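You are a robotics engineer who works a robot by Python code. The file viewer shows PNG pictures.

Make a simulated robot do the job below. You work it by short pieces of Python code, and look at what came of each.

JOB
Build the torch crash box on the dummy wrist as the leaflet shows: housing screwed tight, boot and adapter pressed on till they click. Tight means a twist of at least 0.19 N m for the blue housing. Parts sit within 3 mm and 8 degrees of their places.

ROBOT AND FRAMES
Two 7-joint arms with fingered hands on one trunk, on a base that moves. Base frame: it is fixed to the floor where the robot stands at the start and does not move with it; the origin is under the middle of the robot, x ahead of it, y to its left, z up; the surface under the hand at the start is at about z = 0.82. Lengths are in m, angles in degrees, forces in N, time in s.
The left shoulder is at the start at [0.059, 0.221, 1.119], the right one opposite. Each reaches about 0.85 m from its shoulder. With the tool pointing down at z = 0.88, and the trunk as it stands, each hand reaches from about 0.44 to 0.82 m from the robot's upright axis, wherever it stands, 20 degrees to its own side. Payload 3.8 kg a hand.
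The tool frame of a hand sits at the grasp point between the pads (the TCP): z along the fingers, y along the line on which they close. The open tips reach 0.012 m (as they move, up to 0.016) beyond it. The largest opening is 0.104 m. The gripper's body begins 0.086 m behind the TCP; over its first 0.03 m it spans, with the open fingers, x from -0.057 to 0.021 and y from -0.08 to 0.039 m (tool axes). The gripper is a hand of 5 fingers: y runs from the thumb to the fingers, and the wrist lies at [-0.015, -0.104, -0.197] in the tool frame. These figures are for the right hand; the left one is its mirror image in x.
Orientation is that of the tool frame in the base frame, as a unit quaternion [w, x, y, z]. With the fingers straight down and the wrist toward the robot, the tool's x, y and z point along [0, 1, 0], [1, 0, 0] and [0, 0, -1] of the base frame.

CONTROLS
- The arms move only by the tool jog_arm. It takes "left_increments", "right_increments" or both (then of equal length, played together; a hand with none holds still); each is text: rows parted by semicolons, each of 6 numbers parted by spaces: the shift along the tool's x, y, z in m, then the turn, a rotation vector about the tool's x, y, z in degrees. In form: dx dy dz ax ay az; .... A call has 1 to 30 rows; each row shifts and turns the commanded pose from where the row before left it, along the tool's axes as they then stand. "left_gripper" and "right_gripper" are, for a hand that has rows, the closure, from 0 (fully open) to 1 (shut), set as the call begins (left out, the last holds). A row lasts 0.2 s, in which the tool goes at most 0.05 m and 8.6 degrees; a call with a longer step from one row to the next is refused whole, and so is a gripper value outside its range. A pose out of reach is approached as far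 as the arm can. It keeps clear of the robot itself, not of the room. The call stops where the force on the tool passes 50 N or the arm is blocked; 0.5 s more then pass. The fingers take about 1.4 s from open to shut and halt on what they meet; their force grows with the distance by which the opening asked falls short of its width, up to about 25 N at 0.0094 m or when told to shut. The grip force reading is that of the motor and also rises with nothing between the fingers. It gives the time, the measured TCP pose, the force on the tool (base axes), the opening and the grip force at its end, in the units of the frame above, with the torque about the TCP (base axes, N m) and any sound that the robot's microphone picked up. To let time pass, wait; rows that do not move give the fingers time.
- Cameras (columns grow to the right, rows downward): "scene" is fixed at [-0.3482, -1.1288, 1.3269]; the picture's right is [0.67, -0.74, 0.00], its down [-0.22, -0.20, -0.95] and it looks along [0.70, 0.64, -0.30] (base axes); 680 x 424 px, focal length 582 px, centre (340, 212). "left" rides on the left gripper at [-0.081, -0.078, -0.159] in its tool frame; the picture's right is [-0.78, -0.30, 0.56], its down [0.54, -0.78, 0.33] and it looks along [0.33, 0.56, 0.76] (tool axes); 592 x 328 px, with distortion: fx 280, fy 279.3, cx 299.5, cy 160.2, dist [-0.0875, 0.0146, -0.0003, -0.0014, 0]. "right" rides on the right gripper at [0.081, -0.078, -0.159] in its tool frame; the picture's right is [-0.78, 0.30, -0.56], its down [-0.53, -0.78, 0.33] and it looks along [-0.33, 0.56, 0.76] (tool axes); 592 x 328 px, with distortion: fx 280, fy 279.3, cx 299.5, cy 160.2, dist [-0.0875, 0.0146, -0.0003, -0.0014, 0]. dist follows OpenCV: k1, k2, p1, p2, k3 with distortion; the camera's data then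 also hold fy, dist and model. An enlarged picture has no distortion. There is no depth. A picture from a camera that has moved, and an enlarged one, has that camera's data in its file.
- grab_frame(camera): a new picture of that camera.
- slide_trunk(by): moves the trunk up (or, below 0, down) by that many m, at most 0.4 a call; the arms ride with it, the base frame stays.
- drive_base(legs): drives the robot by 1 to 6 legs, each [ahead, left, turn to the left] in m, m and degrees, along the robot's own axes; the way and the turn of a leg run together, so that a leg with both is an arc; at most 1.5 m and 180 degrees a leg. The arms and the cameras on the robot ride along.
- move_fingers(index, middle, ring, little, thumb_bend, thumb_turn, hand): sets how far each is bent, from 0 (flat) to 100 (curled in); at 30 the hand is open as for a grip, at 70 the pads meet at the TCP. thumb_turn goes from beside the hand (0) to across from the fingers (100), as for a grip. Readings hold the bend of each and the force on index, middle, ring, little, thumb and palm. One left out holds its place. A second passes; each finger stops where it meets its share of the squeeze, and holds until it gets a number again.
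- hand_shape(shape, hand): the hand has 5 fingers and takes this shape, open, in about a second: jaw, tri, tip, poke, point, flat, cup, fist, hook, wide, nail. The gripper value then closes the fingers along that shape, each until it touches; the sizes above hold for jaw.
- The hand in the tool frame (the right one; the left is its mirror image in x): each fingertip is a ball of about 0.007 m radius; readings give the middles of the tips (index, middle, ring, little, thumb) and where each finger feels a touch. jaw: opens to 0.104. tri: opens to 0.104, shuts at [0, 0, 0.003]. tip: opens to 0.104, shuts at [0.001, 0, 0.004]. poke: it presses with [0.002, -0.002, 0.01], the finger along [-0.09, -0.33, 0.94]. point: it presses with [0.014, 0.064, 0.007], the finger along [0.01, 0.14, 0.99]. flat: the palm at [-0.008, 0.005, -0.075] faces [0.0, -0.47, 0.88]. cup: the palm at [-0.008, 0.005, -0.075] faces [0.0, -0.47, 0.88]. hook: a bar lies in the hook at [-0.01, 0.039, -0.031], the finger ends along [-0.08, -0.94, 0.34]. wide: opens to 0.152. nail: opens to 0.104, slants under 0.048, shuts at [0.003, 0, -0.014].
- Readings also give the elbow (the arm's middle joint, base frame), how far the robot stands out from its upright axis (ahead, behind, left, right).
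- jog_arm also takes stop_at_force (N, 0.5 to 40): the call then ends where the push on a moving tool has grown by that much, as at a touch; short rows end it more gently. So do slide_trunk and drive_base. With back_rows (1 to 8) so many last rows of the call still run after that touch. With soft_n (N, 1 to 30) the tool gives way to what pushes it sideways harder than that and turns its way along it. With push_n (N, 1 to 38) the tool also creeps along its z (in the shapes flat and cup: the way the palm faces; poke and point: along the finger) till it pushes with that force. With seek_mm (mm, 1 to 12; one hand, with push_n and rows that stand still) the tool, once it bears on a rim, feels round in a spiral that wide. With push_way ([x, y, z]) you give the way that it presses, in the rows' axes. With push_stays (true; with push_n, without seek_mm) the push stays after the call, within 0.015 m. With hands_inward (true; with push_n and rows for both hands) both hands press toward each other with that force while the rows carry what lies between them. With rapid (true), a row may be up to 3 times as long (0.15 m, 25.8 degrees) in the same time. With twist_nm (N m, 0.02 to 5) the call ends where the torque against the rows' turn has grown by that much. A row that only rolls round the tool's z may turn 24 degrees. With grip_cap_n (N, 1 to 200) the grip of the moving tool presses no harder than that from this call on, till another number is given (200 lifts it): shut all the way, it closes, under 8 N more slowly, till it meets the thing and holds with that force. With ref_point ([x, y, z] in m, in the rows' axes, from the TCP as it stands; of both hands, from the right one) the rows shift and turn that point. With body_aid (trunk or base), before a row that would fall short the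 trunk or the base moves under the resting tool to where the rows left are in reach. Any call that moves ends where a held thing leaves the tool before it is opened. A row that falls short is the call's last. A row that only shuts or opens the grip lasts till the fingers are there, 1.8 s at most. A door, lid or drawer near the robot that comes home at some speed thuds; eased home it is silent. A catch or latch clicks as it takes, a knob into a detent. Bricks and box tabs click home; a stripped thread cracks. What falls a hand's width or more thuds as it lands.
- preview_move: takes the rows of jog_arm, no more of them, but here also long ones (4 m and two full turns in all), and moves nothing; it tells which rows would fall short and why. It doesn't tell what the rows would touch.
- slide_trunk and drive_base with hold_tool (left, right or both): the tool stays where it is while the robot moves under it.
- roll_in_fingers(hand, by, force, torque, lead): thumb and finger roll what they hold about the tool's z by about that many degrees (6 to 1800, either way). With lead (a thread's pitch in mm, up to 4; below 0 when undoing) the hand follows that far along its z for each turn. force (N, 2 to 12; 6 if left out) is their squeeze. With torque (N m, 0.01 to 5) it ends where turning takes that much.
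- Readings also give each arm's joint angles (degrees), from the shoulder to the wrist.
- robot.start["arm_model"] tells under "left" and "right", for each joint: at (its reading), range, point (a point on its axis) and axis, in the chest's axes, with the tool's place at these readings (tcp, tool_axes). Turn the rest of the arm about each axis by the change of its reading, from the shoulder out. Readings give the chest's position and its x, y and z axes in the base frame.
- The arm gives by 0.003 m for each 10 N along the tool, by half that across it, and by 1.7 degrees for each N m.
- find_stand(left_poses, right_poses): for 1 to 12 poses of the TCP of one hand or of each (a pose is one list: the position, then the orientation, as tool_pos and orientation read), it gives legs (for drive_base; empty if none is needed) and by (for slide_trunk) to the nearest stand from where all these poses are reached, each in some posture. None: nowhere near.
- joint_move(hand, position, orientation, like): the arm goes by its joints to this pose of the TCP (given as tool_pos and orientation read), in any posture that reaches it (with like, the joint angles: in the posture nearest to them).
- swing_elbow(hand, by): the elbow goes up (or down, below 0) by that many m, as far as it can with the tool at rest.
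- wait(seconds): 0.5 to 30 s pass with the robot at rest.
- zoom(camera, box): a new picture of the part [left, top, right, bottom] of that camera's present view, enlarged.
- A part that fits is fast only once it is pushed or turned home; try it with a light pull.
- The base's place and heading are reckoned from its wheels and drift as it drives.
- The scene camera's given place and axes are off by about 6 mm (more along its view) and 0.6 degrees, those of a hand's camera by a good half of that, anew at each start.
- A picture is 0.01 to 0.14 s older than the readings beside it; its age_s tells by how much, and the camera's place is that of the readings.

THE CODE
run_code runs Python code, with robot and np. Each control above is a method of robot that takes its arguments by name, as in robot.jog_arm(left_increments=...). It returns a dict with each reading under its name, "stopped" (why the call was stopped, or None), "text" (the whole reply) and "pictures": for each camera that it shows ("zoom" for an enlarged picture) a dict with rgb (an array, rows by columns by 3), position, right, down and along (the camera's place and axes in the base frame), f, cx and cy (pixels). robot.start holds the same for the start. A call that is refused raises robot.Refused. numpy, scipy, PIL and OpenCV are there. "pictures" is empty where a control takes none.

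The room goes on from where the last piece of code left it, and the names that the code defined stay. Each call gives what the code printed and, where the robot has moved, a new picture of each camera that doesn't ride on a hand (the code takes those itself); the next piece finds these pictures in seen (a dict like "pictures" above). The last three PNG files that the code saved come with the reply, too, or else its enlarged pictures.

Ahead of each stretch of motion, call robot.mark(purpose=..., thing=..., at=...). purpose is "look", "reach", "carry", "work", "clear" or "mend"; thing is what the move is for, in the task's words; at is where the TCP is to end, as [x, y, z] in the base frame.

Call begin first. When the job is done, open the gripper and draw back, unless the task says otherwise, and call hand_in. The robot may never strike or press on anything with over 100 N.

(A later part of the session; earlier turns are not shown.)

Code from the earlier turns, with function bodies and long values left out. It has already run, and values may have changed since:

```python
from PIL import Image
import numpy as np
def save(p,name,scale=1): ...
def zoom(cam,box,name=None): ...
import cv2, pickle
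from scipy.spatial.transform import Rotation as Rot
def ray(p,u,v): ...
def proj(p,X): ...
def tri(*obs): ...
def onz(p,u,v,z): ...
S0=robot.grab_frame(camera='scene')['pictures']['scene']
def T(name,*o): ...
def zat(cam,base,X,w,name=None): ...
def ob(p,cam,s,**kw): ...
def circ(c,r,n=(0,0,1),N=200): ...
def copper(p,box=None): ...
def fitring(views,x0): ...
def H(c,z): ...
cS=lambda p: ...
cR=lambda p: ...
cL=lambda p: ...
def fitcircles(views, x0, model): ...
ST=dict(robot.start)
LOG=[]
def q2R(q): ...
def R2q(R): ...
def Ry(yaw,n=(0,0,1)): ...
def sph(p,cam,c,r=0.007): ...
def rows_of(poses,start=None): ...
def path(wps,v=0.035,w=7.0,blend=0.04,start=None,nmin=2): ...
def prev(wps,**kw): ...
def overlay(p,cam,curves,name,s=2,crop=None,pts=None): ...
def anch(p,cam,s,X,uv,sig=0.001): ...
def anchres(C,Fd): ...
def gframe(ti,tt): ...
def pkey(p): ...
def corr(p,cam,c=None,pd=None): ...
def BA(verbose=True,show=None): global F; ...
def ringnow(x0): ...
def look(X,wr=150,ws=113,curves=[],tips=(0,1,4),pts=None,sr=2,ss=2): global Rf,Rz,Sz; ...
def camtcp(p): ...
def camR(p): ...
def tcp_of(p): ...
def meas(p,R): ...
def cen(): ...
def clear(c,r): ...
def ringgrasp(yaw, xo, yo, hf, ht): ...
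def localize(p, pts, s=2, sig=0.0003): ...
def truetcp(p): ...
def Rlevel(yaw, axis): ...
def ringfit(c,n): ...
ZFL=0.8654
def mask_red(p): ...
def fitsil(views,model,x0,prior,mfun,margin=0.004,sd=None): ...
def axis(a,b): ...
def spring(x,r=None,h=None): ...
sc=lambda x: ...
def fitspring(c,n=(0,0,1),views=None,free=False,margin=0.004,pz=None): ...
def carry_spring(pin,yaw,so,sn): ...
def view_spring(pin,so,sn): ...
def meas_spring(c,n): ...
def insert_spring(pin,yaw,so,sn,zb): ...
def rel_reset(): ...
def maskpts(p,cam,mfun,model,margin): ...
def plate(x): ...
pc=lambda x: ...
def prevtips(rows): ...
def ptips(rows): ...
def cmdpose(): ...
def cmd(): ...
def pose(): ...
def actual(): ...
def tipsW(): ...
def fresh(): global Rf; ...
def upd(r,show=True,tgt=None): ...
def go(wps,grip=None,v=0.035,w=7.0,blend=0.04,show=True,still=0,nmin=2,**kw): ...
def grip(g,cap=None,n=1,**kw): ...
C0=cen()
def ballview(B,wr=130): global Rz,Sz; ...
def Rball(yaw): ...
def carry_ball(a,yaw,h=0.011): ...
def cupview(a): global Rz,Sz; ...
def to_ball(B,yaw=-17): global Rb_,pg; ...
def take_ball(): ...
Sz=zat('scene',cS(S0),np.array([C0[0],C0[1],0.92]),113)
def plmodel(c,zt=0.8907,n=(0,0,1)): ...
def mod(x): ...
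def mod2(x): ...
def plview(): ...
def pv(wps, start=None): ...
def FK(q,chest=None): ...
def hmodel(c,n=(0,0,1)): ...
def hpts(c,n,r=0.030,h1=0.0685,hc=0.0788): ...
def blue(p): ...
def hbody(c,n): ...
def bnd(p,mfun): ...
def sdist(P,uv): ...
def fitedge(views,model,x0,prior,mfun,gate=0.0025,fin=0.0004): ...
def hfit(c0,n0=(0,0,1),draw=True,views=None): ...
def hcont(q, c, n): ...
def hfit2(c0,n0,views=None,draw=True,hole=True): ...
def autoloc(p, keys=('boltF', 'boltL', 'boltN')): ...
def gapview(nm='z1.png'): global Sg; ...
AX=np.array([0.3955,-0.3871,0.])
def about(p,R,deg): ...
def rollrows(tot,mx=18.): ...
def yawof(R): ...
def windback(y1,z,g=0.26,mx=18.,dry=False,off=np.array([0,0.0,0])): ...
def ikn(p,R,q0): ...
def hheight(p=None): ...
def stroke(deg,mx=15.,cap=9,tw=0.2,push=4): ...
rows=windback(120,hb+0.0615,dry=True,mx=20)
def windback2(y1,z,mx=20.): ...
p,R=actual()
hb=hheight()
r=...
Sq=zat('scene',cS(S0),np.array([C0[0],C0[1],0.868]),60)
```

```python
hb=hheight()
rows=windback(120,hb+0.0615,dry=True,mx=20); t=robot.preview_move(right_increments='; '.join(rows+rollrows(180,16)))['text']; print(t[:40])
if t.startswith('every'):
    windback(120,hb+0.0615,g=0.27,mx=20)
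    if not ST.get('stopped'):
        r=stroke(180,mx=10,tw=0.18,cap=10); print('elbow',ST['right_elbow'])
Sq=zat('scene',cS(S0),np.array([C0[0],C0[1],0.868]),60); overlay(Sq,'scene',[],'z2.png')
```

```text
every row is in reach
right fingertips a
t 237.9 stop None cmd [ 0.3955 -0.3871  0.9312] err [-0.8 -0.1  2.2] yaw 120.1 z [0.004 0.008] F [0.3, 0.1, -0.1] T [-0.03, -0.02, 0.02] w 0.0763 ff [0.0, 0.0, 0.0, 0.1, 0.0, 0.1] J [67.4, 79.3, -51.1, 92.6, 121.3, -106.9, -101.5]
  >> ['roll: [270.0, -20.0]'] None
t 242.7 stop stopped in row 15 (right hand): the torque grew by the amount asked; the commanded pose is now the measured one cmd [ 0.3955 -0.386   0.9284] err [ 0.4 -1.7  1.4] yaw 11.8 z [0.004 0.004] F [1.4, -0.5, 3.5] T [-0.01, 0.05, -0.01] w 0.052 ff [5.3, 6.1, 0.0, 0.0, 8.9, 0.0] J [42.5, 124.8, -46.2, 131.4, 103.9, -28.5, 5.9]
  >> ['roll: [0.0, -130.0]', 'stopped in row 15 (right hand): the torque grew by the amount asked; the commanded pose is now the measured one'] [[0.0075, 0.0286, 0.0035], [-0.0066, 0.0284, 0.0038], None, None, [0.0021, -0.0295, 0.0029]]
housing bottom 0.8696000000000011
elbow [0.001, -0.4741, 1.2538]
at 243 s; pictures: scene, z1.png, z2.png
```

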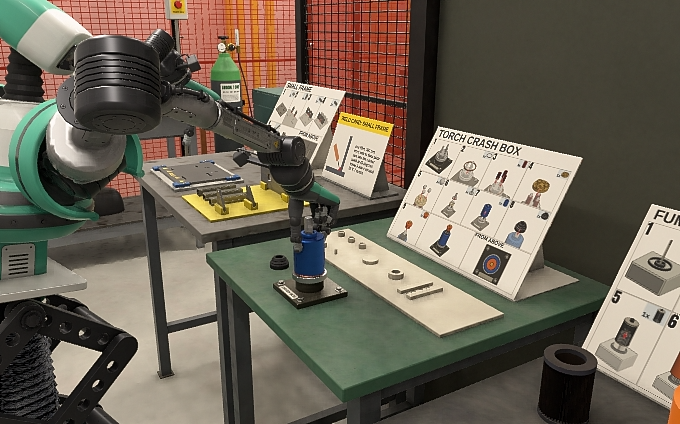

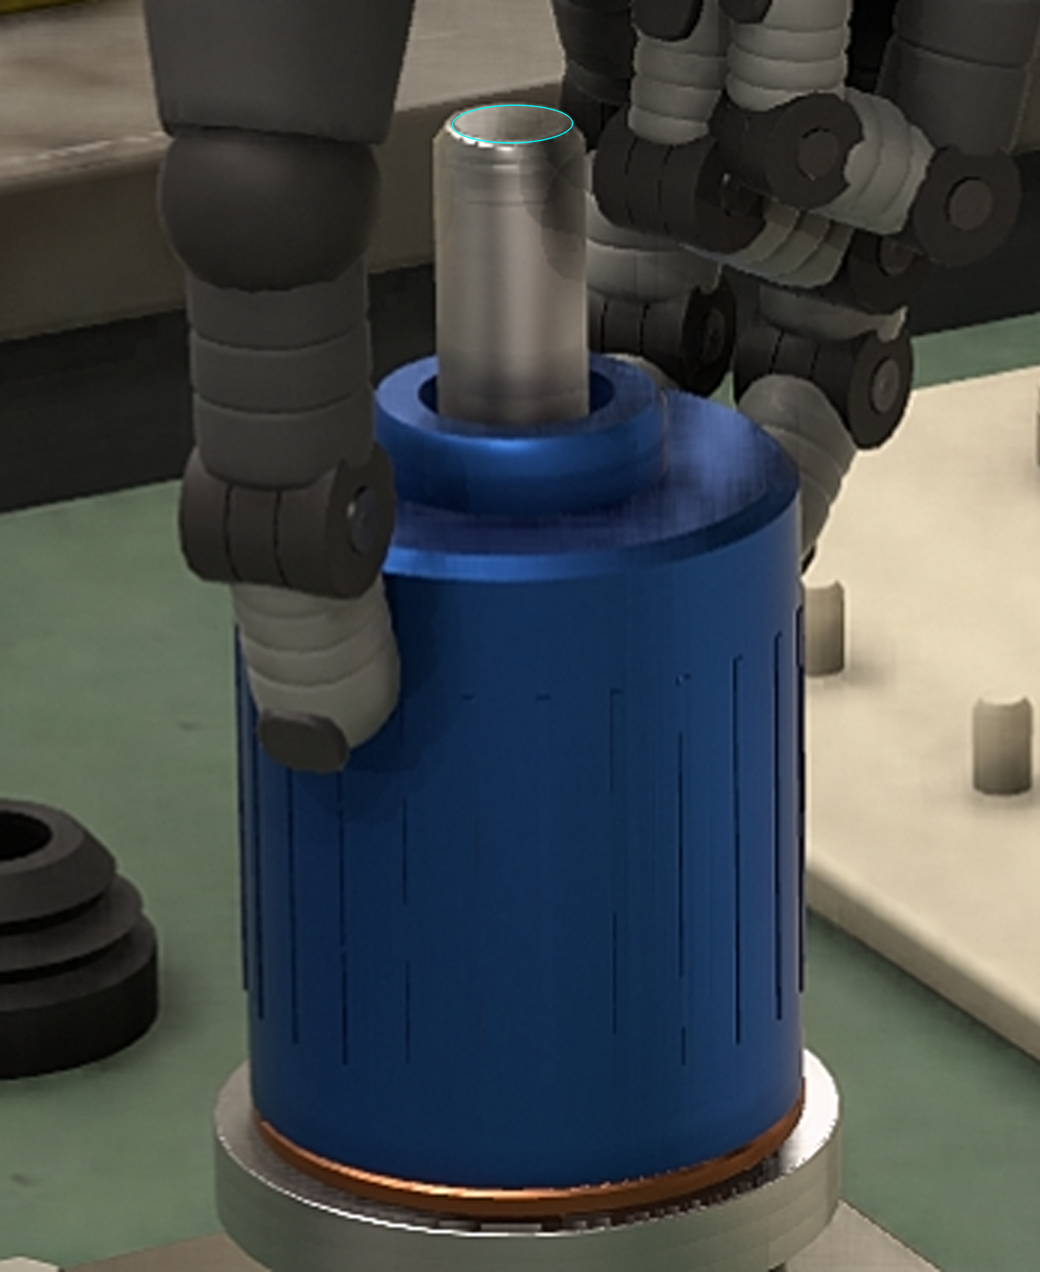

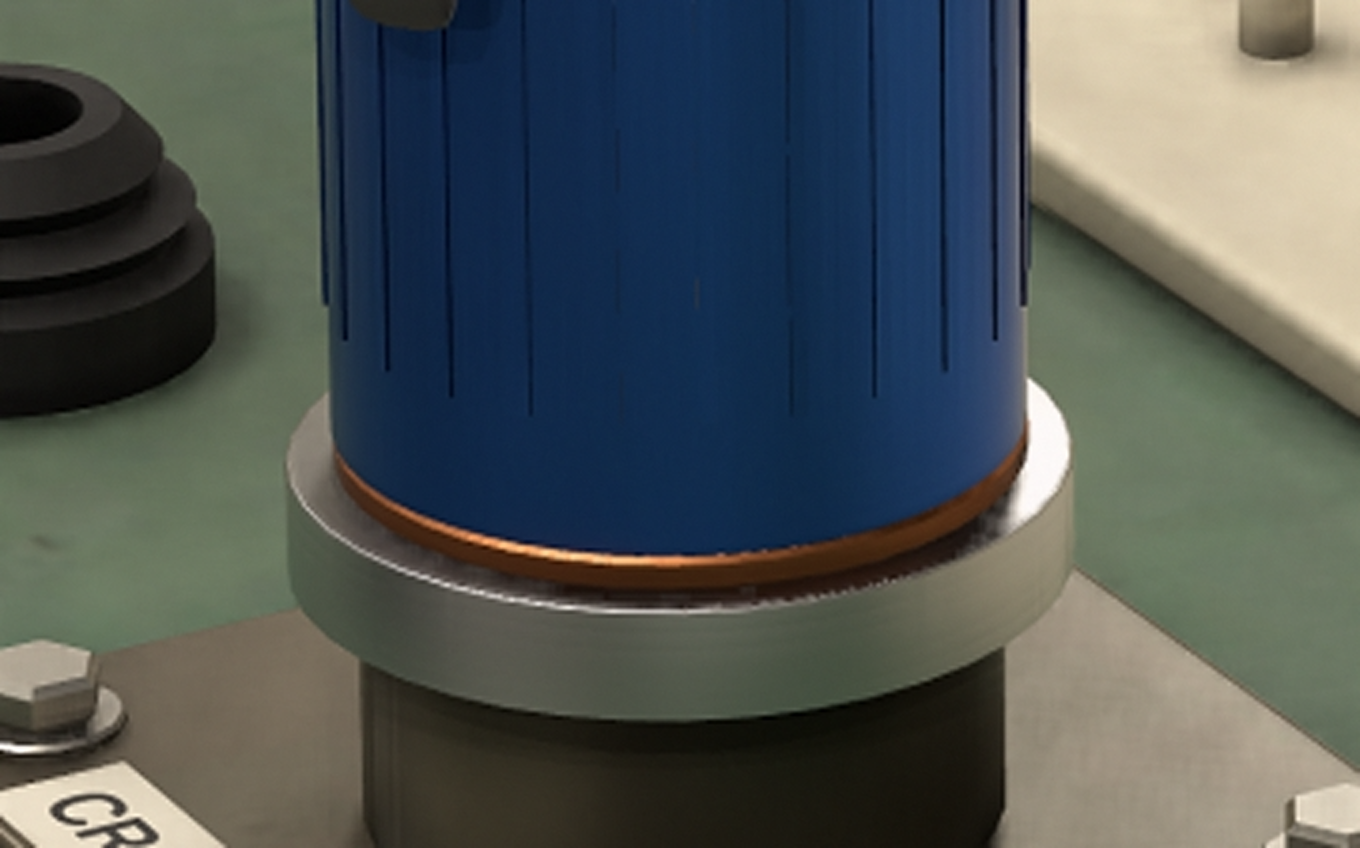

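```python
for a_ in (5,15,30):
    print(a_,robot.preview_move(right_increments='; '.join(['0 0 0 0 0 %.2f'%(a_/5)]*5))['text'][:300].split('\n')[0])
print([ (l['clock'],l['right_torque']) for l in LOG[-3:]]); print(LOG[-1]['text'][-600:])
```

```text
5 every row is in reach
15 every row is in reach
30 every row is in reach
[(233.8, [0.01, -0.05, 0.03]), (237.9, [-0.03, -0.02, 0.02]), (242.7, [-0.01, 0.05, -0.01])]
0.0066, 0.0284, 0.0038], -, -, [0.0021, -0.0295, 0.0029]]
right_joint angles: [42.5, 124.8, -46.2, 131.4, 103.9, -28.5, 5.9]
right_elbow: [0.001, -0.4741, 1.2538]
right joints allow a turn about the tool's z of: [0.0, -130.0]
trunk travel left (down, up): [-0.199, 0.258]
robot x, y, heading: [0.0013, -0.002, -0.1]
stands out: [0.505, 0.316, 0.339, 0.546]
chest position: [0.0207, -0.0021, 1.1248]
chest axes: [[0.9848, 0.0001, -0.1736], [0.0002, 1.0, 0.0016], [0.1736, -0.0017, 0.9848]]
stopped in row 15 (right hand): the torque grew by the amount asked; the commanded pose is now the measured one
at 243 s; pictures: scene
```

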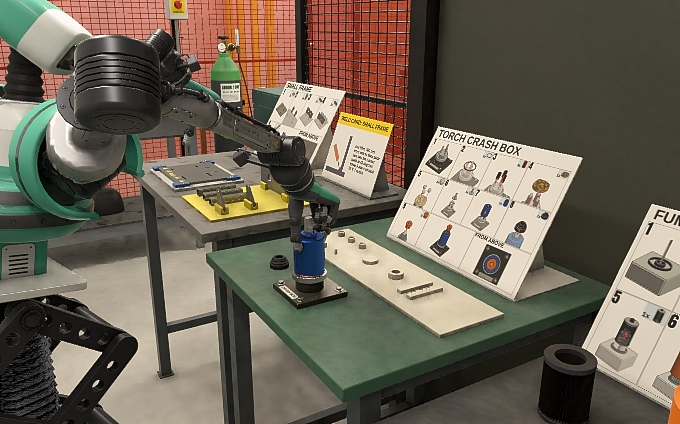

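```python
tot=0
for step in (4,3,3,3,3,3):
    p,R=cmd(); tgt=(p,R@Rot.from_euler('z',step,degrees=True).as_matrix())
    r=upd(robot.jog_arm(right_increments='; '.join(['0 0 0 0 0 %.2f'%(step/2)]*2),right_gripper=1.0,grip_cap_n=15),True,tgt); tot+=step
    if r['stopped'] or abs(r['right_torque'][2])>=0.27: break
print(tot); gapview()
```

```text
t 243.8 stop None cmd [ 0.3955 -0.386   0.9284] err [0.5 0.9 1.3] yaw 8.1 z [0.001 0.003] F [-1.5, 0.8, 1.4] T [0.02, 0.05, 0.16] w 0.0512 ff [7.8, 7.2, 0.0, 0.1, 15.4, 0.0] J [41.7, 125.5, -45.5, 132.6, 98.4, -28.4, 14.8]
  >> ['roll: [0.0, -130.0]'] [[0.0068, 0.0288, 0.0038], [-0.0082, 0.0288, 0.0041], None, None, [-0.0014, -0.0284, 0.003]]
t 244.7 stop None cmd [ 0.3955 -0.386   0.9284] err [1.1 1.1 0.9] yaw 5.5 z [-0.     0.005] F [-1.7, 1.7, 2.9] T [-0.01, 0.06, 0.32] w 0.0512 ff [8.4, 6.4, 0.0, 0.1, 14.6, 0.0] J [40.0, 126.3, -44.2, 133.3, 95.0, -27.9, 20.9]
  >> ['roll: [0.0, 0.0]'] [[0.0074, 0.0278, 0.005], [-0.0076, 0.0293, 0.0039], None, None, [-0.002, -0.029, 0.0036]]
7
at 245 s; pictures: scene, z1.png
```

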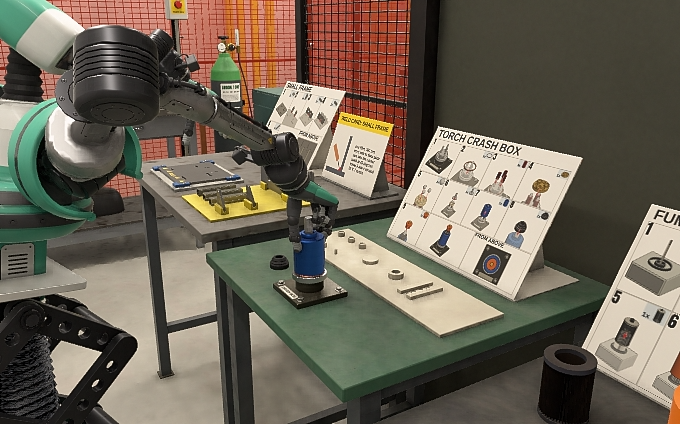

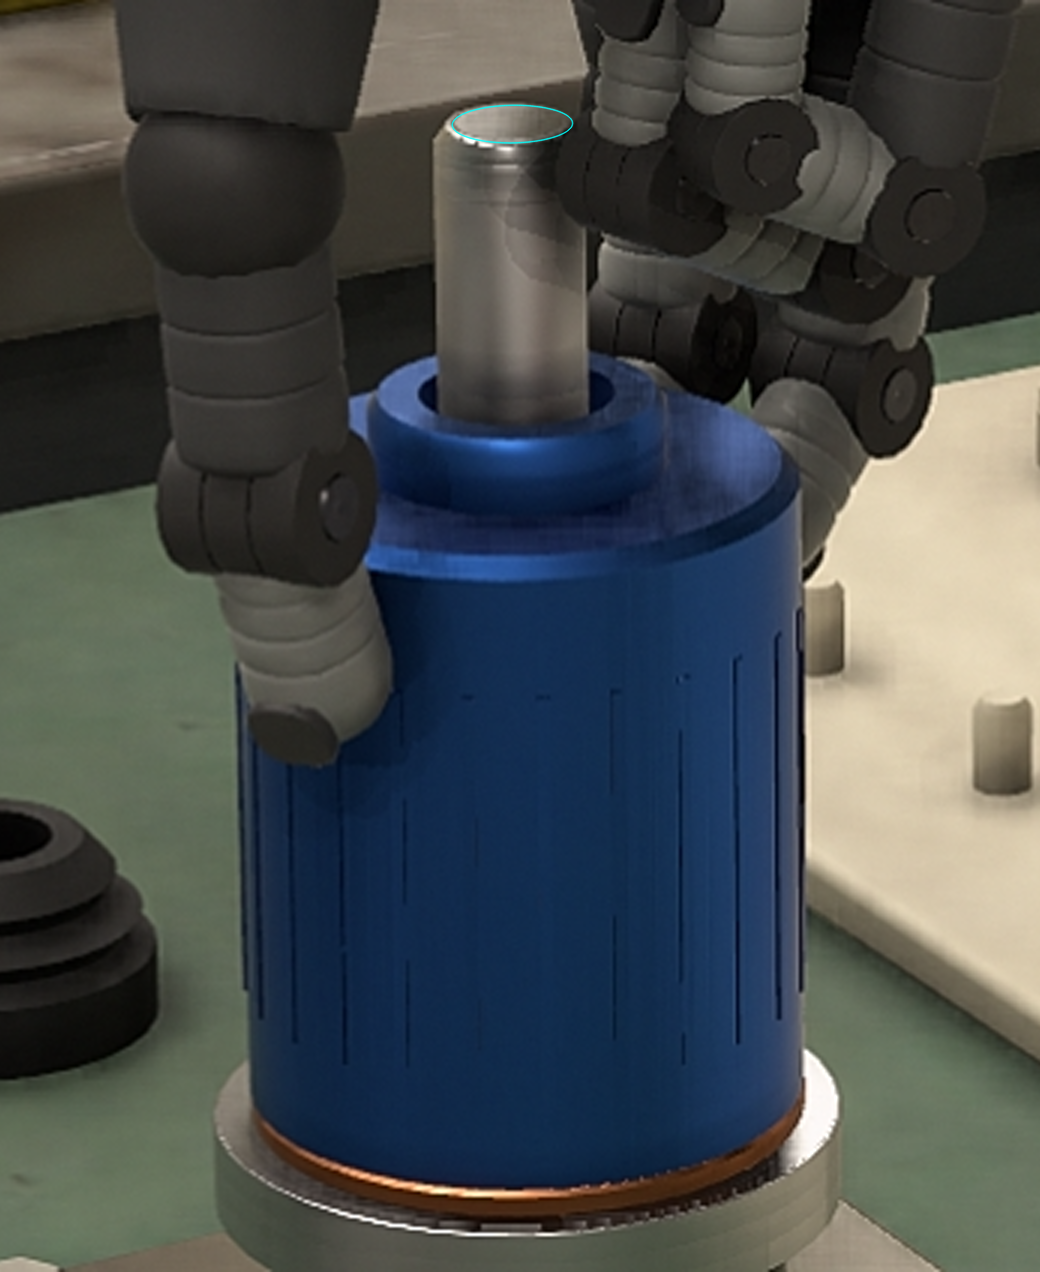

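```python
print(F['boot'])
Sb=zat('scene',cS(S0),np.array([0.4435,-0.247,0.833]),40)
im=cv2.resize(Sb['rgb'],None,fx=2,fy=2,interpolation=cv2.INTER_CUBIC); im=(255*(im/255.)**0.6).astype(np.uint8); Image.fromarray(im).save('z1.png')
print(Sb['f'],Sb['rgb'].shape)
```

```text
[ 0.444  -0.2457  0.8437]
9319.4 (424, 680, 3)
at 245 s; pictures: z1.png
```

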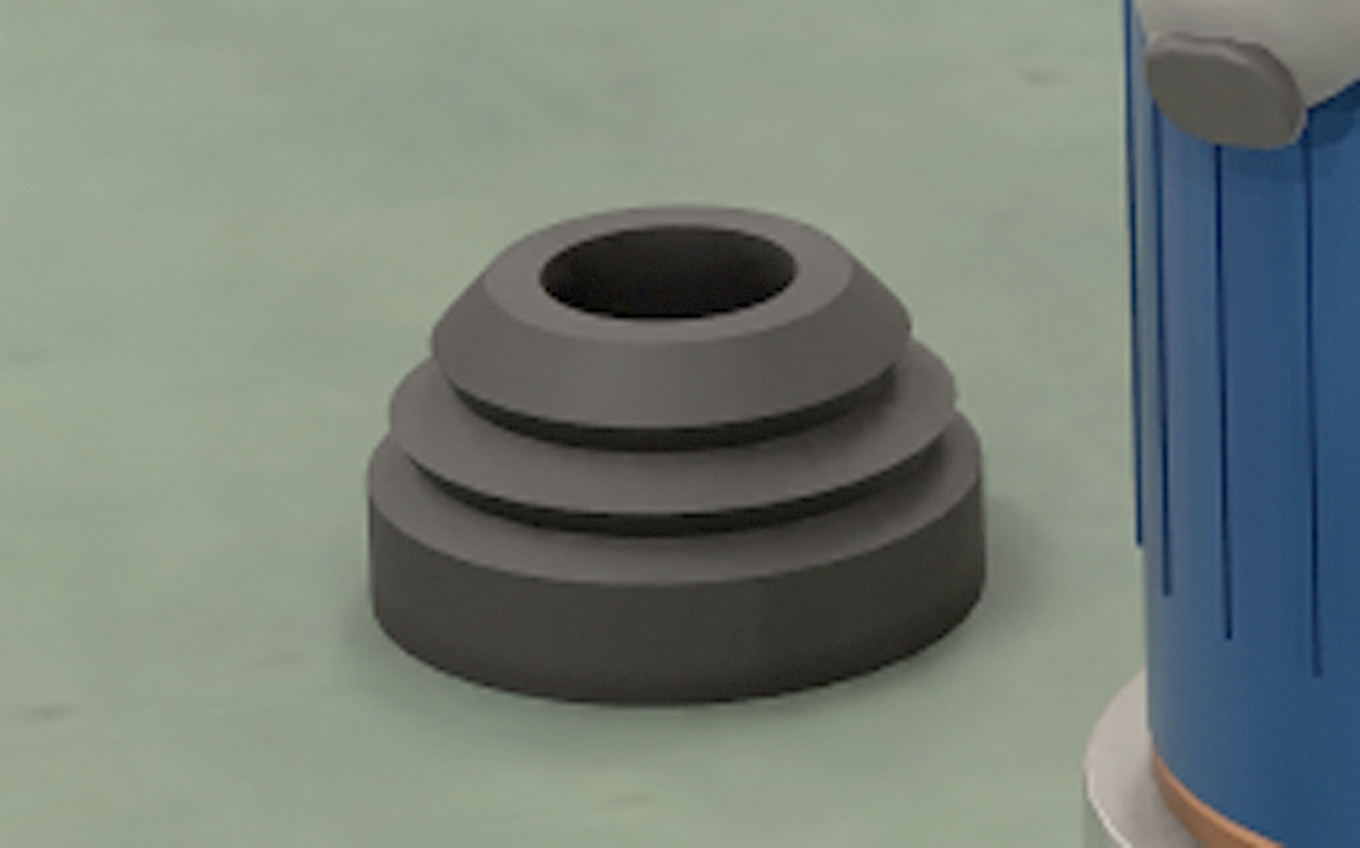

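```python
ZT=0.821
def bm(x):
    cx,cy=x[:2]; r0,h1,r2,h2,r3,h3,r4,h4,rh=x[2:]
    return [((cx,cy,ZT),r0,(0,0,1)),((cx,cy,ZT+h1),r0,(0,0,1)),((cx,cy,ZT+h2),r2,(0,0,1)),((cx,cy,ZT+h3),r3,(0,0,1)),((cx,cy,ZT+h4),r4,(0,0,1)),((cx,cy,ZT+h4),rh,(0,0,1))]
views=[(Sb,'scene',2,{0:[(372,600),(440,665),(660,704),(900,660),(986,575)],1:[(367,480),(440,548),(660,585),(900,537),(983,455)],2:[(388,415),(450,480),(660,514),(890,467),(958,398)],3:[(431,347),(500,403),(665,428),(850,390),(912,325)],4:[(484,283),(540,325),(665,341),(800,315),(854,265),(670,205)],5:[(540,278),(668,319),(798,268),(668,226)]})]
x,rms=fitcircles(views,np.array([0.444,-0.2457,0.0205,0.008,0.019,0.013,0.016,0.018,0.012,0.023,0.0085]),bm); print(np.round(x,4),rms); BT=x.copy()
for y in (-30,0,20):
    r=pv([([AX[0],AX[1],1.0],Ry(5)),([0.444,-0.2457,0.97],Ry(y)),([0.444,-0.2457,0.835],Ry(y))]); print(y,r['text'][:300].split('\n')[0])
print(ST['left_tool_pos'],ST['left_elbow'])
```

```text
[ 0.444  -0.246   0.0209  0.0088  0.0193  0.0132  0.0163  0.0182  0.0125  0.0228  0.0087] 0.07306398217278069
-30 every row is in reach
0 every row is in reach
20 every row is in reach
[0.4293, -0.0342, 1.08] [0.3495, 0.2754, 1.1344]
at 245 s; pictures: scene
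```

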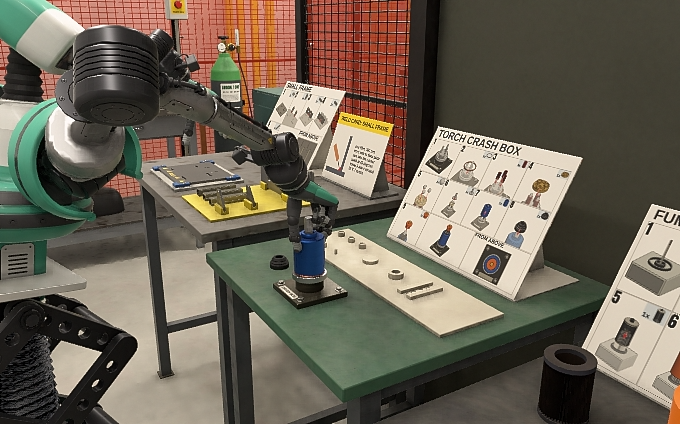

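```python
p,R=cmd()
robot.mark(purpose='clear',thing='blue housing',at=[float(p[0]),float(p[1]),1.005])
grip(0.29)
go([(np.array([AX[0],AX[1],1.005]),Ry(3))],v=0.02)
if not ST.get('stopped'):
    B0=np.array([BT[0],BT[1],ZT])
    robot.mark(purpose='reach',thing='black boot',at=[float(B0[0]),float(B0[1]),0.8335])
    upd(robot.swing_elbow(hand='right',by=-0.13),True,'lost'); print(ST['right_elbow'])
    R=Ry(-15)
    wps=[(np.array([0.425,-0.295,1.0]),Ry(-6)),(B0+[0,0,0.11],R),(B0+[0,0,0.036],R)]
    r=prev(wps,v=0.035,blend=0.04)
    if r['text'].startswith('every'):
        go(wps,grip=0.42,v=0.035,blend=0.04)
        look(B0+[0,0,0.015],wr=240,ws=113,curves=[circ(*m) for m in bm(BT)])
```

```text
t 247.5 stop None cmd [ 0.3955 -0.386   0.9284] err [0.8 1.2 1.6] yaw 4.9 z [-0.002  0.004] F [0.9, 0.2, 0.2] T [-0.01, 0.0, 0.0] w 0.0741 ff [0.1, 0.0, 0.0, 0.1, 0.0, 0.1] J [39.7, 126.7, -43.8, 133.7, 94.0, -27.8, 22.8]
  >> ['roll: [0.0, 0.0]'] None
  tips [[0.0093, 0.0436, 0.0041], [-0.0094, 0.0434, 0.0042], [0.0, -0.0452, 0.003]]
t 249.2 stop None cmd [ 0.3955 -0.3871  1.005 ] err [ 1.8 -0.1  1.2] yaw 3.3 z [0.001 0.002] F [0.0, -0.2, 0.2] T [0.01, 0.02, 0.01] w 0.0742 ff [0.0, 0.1, 0.0, 0.0, 0.1, 0.0] J [47.8, 128.8, -36.7, 131.2, 108.3, -40.4, 15.8]
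  >> ['roll: [160.0, -110.0]'] None
t 250.8 stop None cmd [ 0.3956 -0.3871  1.005 ] err [ 2.  -0.1  1.3] yaw 3.3 z [0.001 0.003] F [0.3, 0.2, -0.5] T [-0.02, -0.01, -0.02] w 0.0742 ff [0.0, 0.0, 0.0, 0.0, 0.0, 0.0] J [90.5, 110.9, -65.4, 131.2, 90.7, -64.4, 20.7]
[-0.0167, -0.5028, 1.1422]
10 every row is in reach
right fingertips at the last pose, as now bent (base frame): [[0.488, -0.248, 0.853], [0.484, -0.266, 0.853], [0.431, -0.268, 0.912], [0.427, -0.28, 0.919], [0.401, -0.234, 0.854]]
t 253.3 stop None cmd [ 0.444 -0.246  0.857] err [-0.3  1.2 -2.9] yaw -15.0 z [-0.003  0.   ] F [0.2, -1.1, 0.2] T [-0.02, 0.0, -0.02] w 0.0608 ff [0.1, 0.1, 0.0, 0.0, 0.0, 0.0] J [70.3, 76.3, -73.7, 136.0, 40.2, -77.6, 79.5]
  >> ['roll: [90.0, -240.0]'] None
at 253 s; pictures: scene, z1.png, z2.png
```

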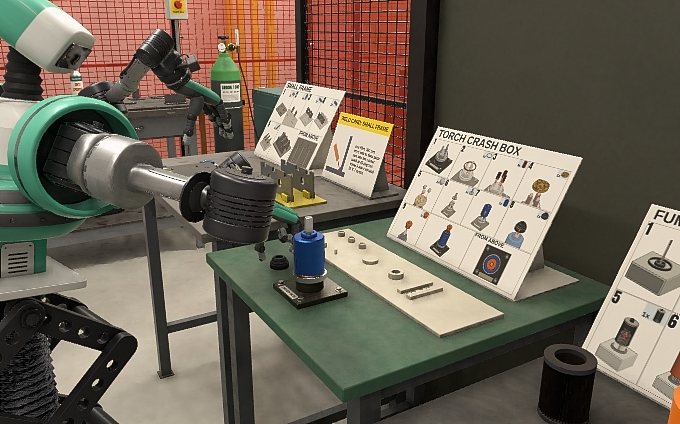

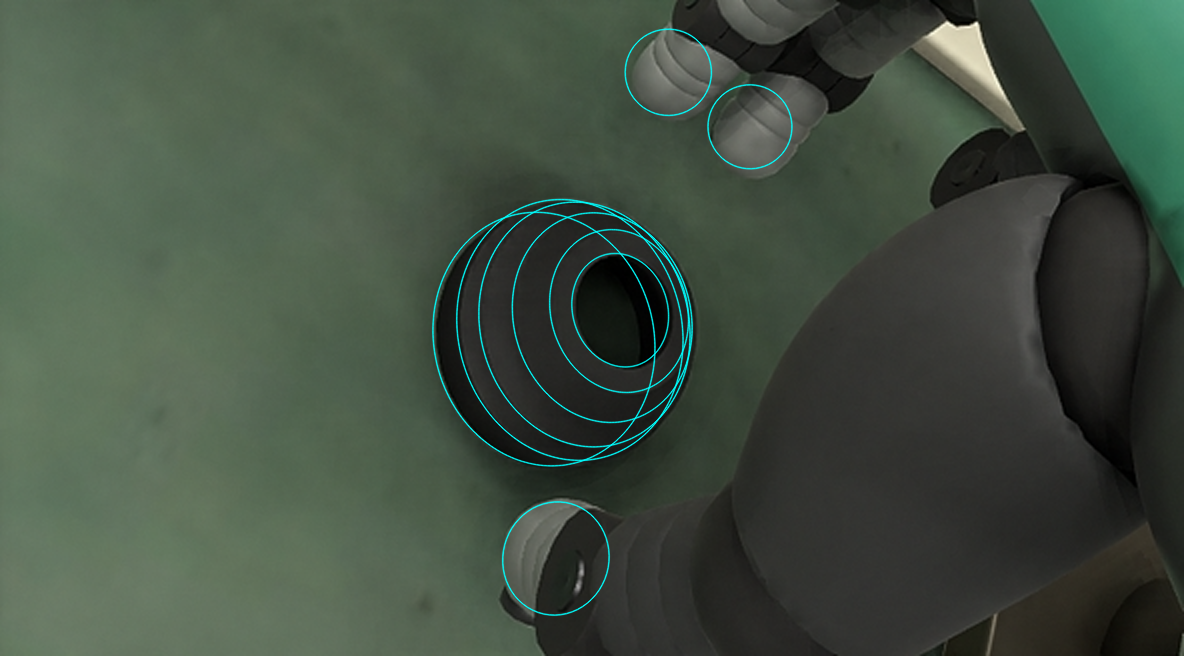

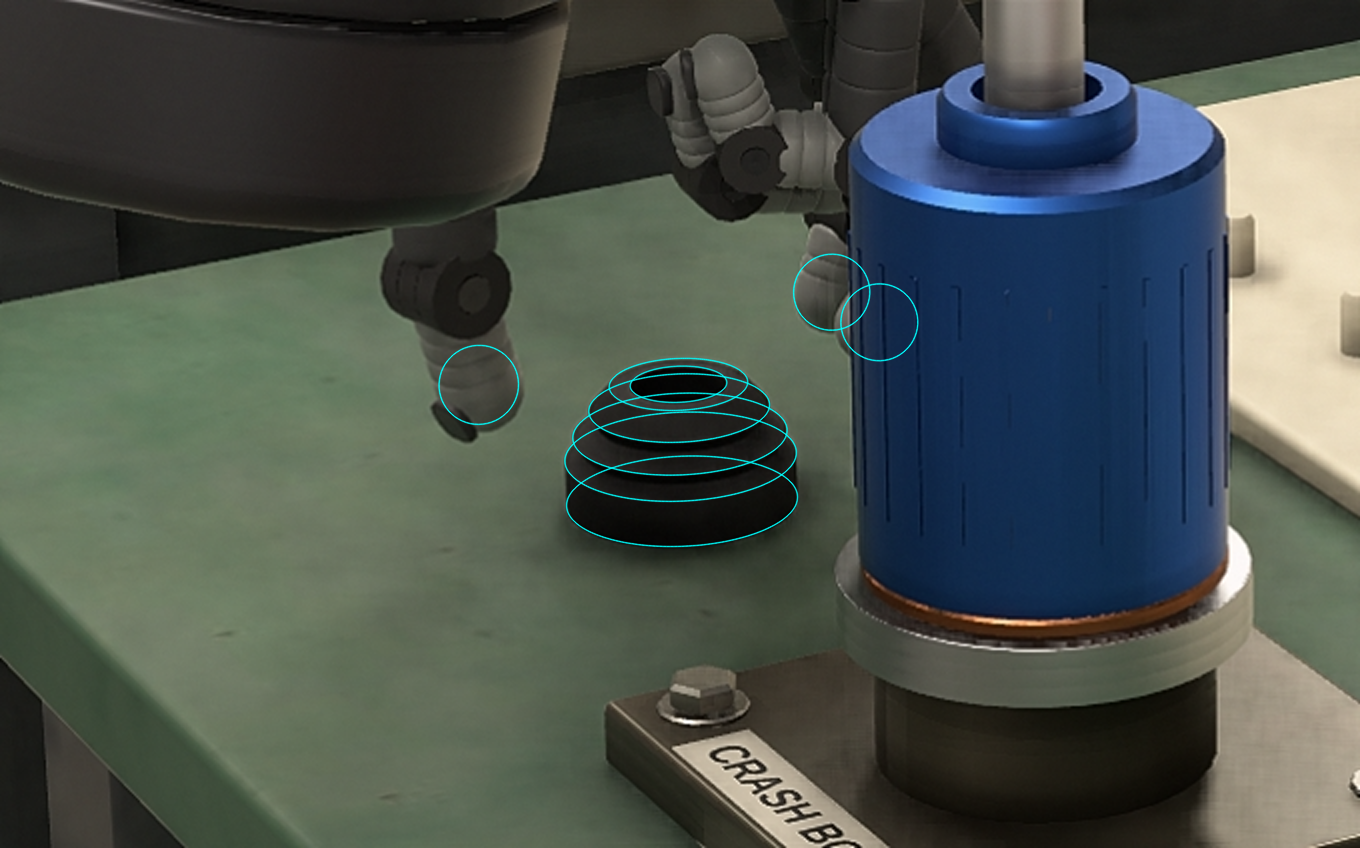

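```python
print(ST['right_elbow'])
p,R=cmd(); g=B0+[0,0,0.0132]
zs=np.cumsum([0.002,0.005,0.005,0.004,0.003,0.002,0.001]); zs=zs/zs[-1]
ps=[(p+(g-p)*f,R) for f in zs]
upd(robot.jog_arm(right_increments=rows_of(ps),right_gripper=0.47,stop_at_force=3),True,ps[-1])
look(B0+[0,0,0.012],wr=240,ws=80,curves=[circ(*m) for m in bm(BT)[:2]])
print(tipsW())
```

```text
[0.1461, -0.4992, 1.0776]
t 255.1 stop None cmd [ 0.444  -0.246   0.8342] err [ 1.2  1.7 -0. ] yaw -14.9 z [-0.005  0.   ] F [-0.4, -0.3, -0.3] T [-0.04, 0.03, 0.03] w 0.0551 ff [0.1, 0.0, 0.1, 0.1, 0.1, 0.0] J [68.1, 75.5, -75.1, 134.6, 37.0, -75.8, 80.5]
  >> ['roll: [90.0, -240.0]'] None
[array([ 0.4815, -0.2451,  0.8302]), array([ 0.4768, -0.262 ,  0.8303]), array([ 0.4318, -0.2668,  0.8892]), array([ 0.428 , -0.2778,  0.8958]), array([ 0.4117, -0.2355,  0.8316])]
at 255 s; pictures: scene, z1.png, z2.png
```

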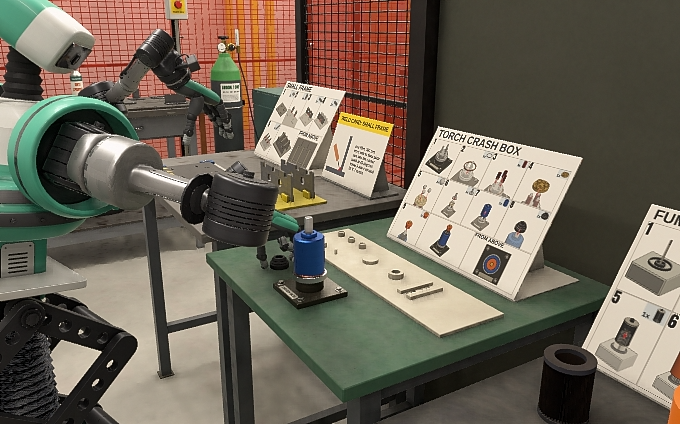

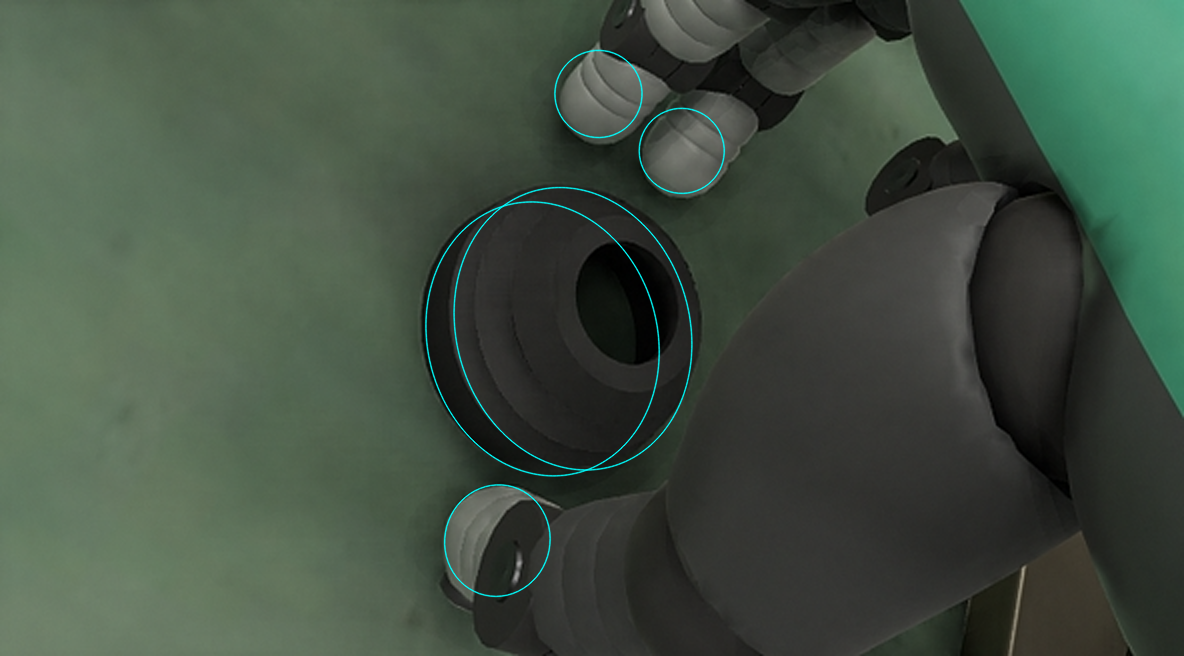

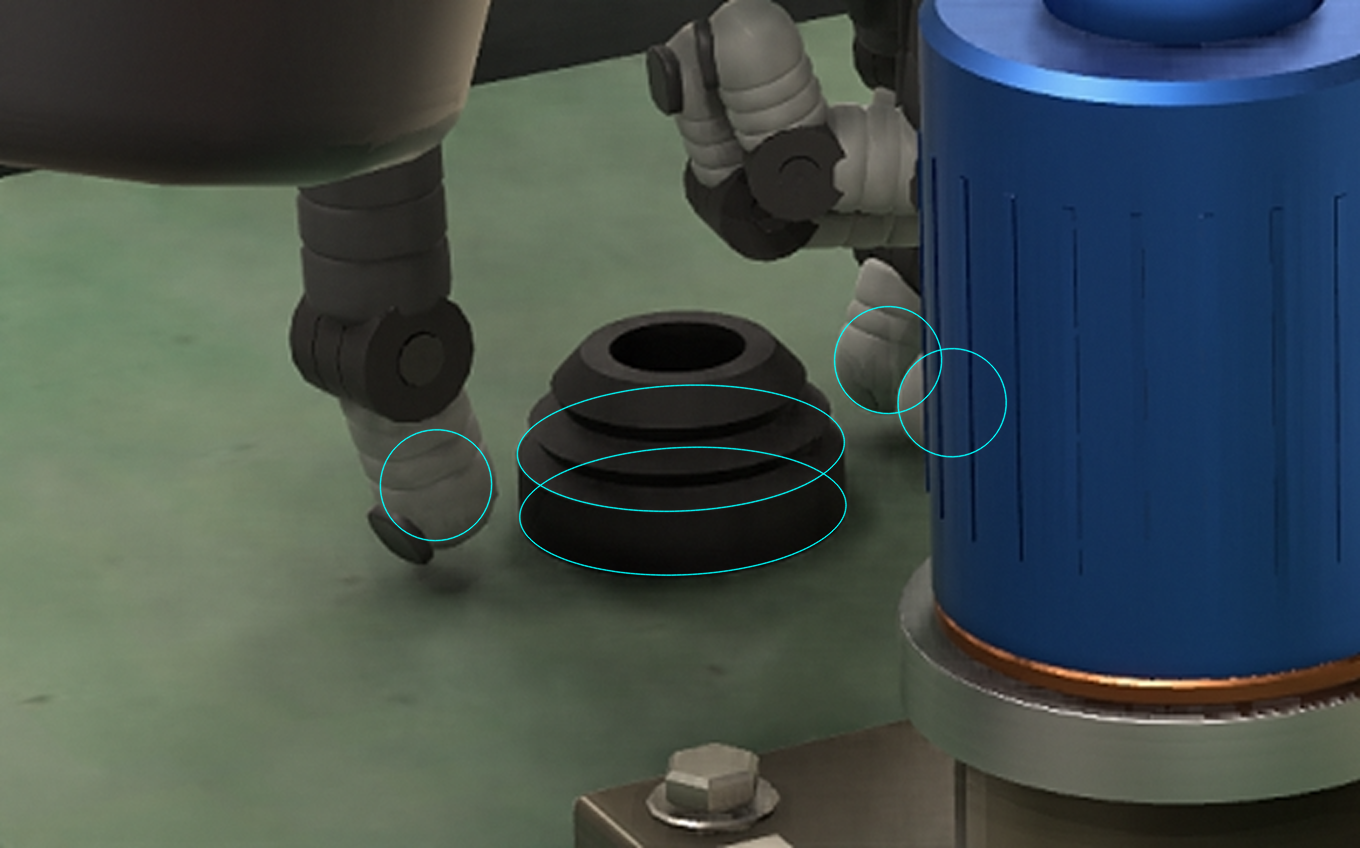

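```python
p,R=cmd(); q=p+[-0.0003,-0.0009,-0.0009]
upd(robot.jog_arm(right_increments=rows_of([(q,R),(q,R)]),stop_at_force=4),True,(q,R))
grip(1.0,cap=6)
ff=ST['right_finger forces']
if ff[4]>2 and ff[0]>0.5 and ff[1]>0.5:
    robot.mark(purpose='carry',thing='black boot',at=[float(AX[0]),float(AX[1]),0.96])
    p,R=cmd(); go([(p+[0,0,0.015],R)],v=0.005)
look(B0+[0,0,0.02],wr=240,ws=80,curves=[circ(np.array(m[0])+[0,0,0.015],m[1]) for m in bm(BT)[::5]])
```

```text
t 255.8 stop None cmd [ 0.4437 -0.2469  0.8333] err [1.5 1.2 0.4] yaw -15.0 z [-0.002  0.   ] F [-0.6, -0.1, -0.1] T [0.01, -0.03, 0.0] w 0.0551 ff [0.0, 0.1, 0.0, 0.0, 0.1, 0.0] J [68.0, 75.7, -75.1, 134.7, 36.8, -75.6, 80.6]
  >> ['roll: [90.0, -240.0]'] None
t 257.1 stop None cmd [ 0.4437 -0.2469  0.8333] err [1.5 1.2 0.4] yaw -15.0 z [-0.002  0.   ] F [1.8, 0.0, 0.4] T [0.01, 0.0, -0.01] w 0.0365 ff [2.1, 2.2, 0.1, 0.0, 4.0, 0.0] J [68.0, 75.8, -75.1, 134.7, 36.9, -75.6, 80.5]
  >> ['roll: [90.0, -240.0]'] [[0.0071, 0.02, 0.0032], [-0.0063, 0.0201, 0.0038], None, None, [0.0004, -0.0212, 0.0048]]
  tips [[0.0089, 0.0241, 0.0044], [-0.0088, 0.024, 0.004], [-0.0004, -0.0257, 0.0028]]
t 258.7 stop None cmd [ 0.4437 -0.2469  0.8483] err [ 0.2  0.6 -0.5] yaw -14.9 z [-0.002  0.001] F [-0.5, 0.2, -0.7] T [-0.03, -0.01, -0.03] w 0.0356 ff [2.6, 2.4, 0.0, 0.0, 4.3, 0.0] J [69.1, 76.4, -73.7, 135.7, 39.1, -76.7, 79.6]
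  >> ['roll: [90.0, -240.0]'] [[0.0056, 0.0183, 0.0038], [-0.0052, 0.0193, 0.004], None, None, [0.0, -0.0207, 0.0054]]
at 259 s; pictures: scene, z1.png, z2.png
```

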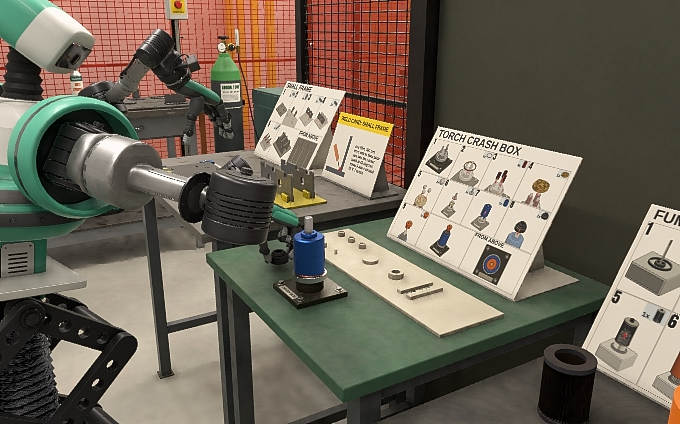

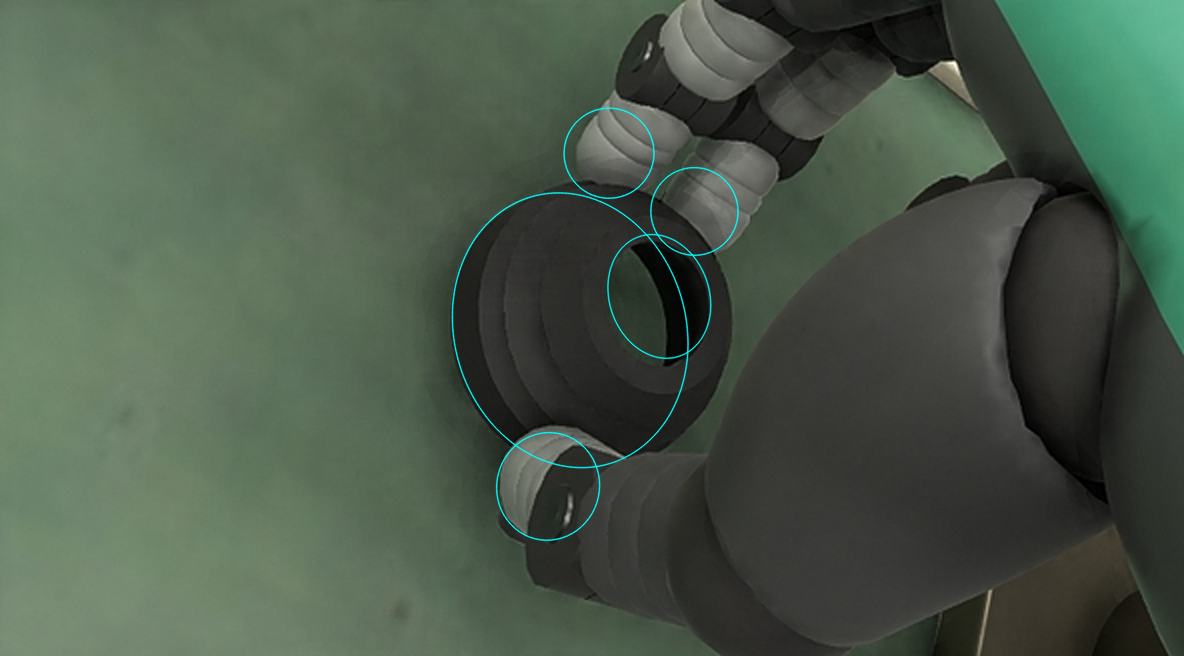

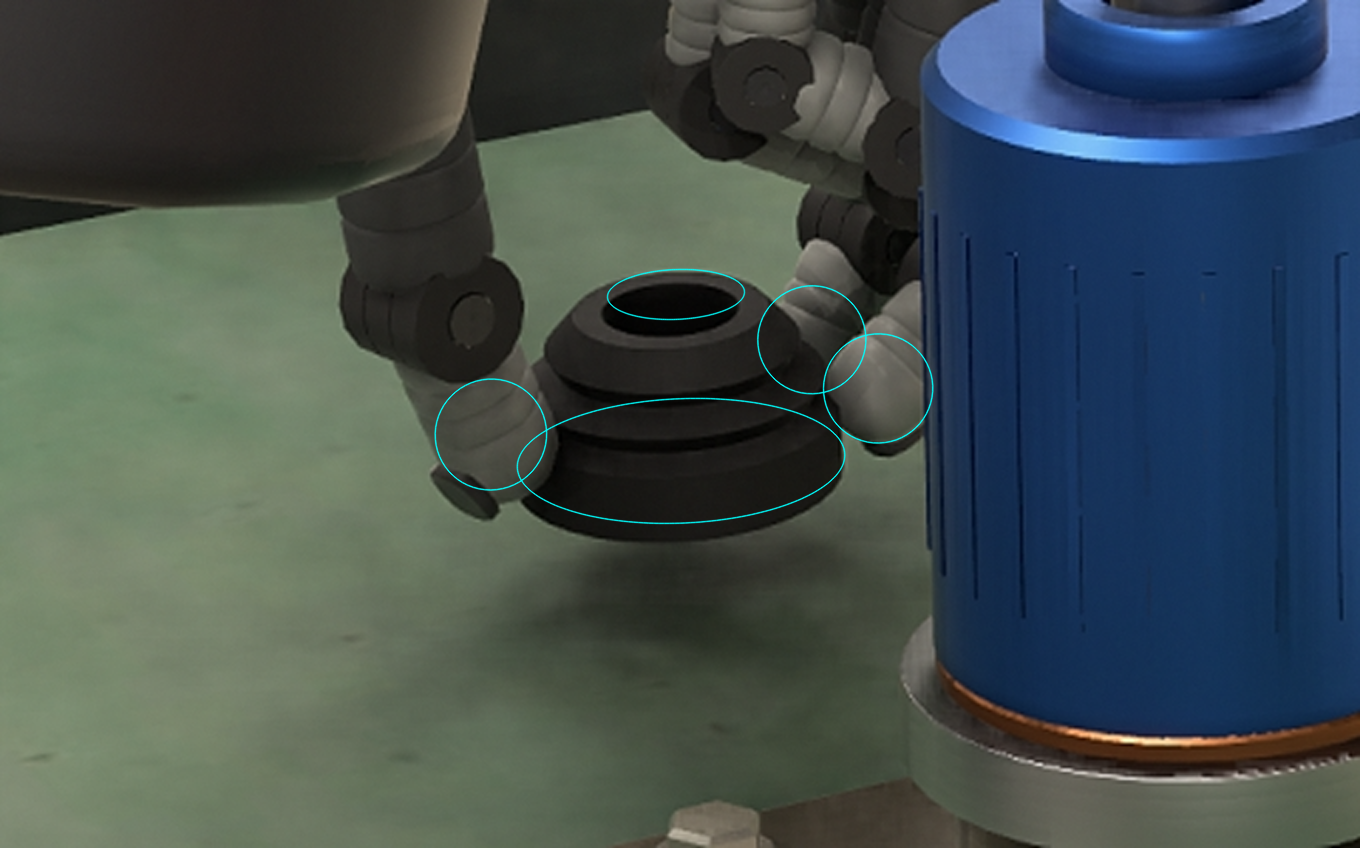

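```python
BP=[(0,0.0209),(0.0088,0.0209),(0.0132,0.0193),(0.0182,0.0163),(0.0228,0.0125),(0.0228,0.0087)]
def bm2(x):
    c=np.array(x[:3],float); n=np.array([x[3]*10,x[4]*10,1.]); n/=np.linalg.norm(n)
    return [(c+n*h,r,n) for h,r in BP]
def bright(p,cam,curves,name,g=0.55):
    q=dict(p); q['rgb']=(255*(p['rgb']/255.)**g).astype(np.uint8); im=cv2.resize(q['rgb'],None,fx=2,fy=2,interpolation=cv2.INTER_CUBIC); cq=corr(p,cam)
    for c in curves:
        uv=proj(cq,c)*2-0.5
        for u,v in uv[::3]: cv2.circle(im,(int(round(u)),int(round(v))),1,(0,255,255),-1)
    Image.fromarray(im).save(name)
views=[(Sz,'scene',2,{5:[(601,311),(738,304),(670,283),(670,334)],4:[(572,314),(768,302),(670,347)],3:[(544,351),(670,394),(800,340)],0:[(523,495),(660,541),(800,515),(842,475)]}),
       (Rz,'right',2,{5:[(607,295),(650,240),(711,310),(668,367)],0:[(453,320),(465,385),(490,430),(470,250)],1:[(479,310),(495,385)],2:[(505,300)]})]
x,rms=fitcircles(views,np.array([0.444,-0.246,0.834,0,0]),bm2); print(x,rms)
bright(Rz,'right',[circ(*m) for m in bm2(x)],'z1.png'); bright(Sz,'scene',[circ(*m) for m in bm2(x)],'z2.png')
a,Ra=tcp_of(Rz); n=bm2(x)[0][2]; bto=Ra.T@(x[:3]-a); btn=Ra.T@n; print(bto,btn,np.degrees(np.arccos(n[2]))); a2,Ra2=actual(); print(Ra2.T@(x[:3]-a2))
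```

```text
[ 0.4439 -0.2466  0.8349 -0.0058 -0.0002] 0.2903984302276683
[-0.0006 -0.0008  0.0133] [-0.0163 -0.0582 -0.9982] 3.3480178184044793
[-0.0003  0.0002  0.0129]
at 259 s; pictures: z1.png, z2.png
```

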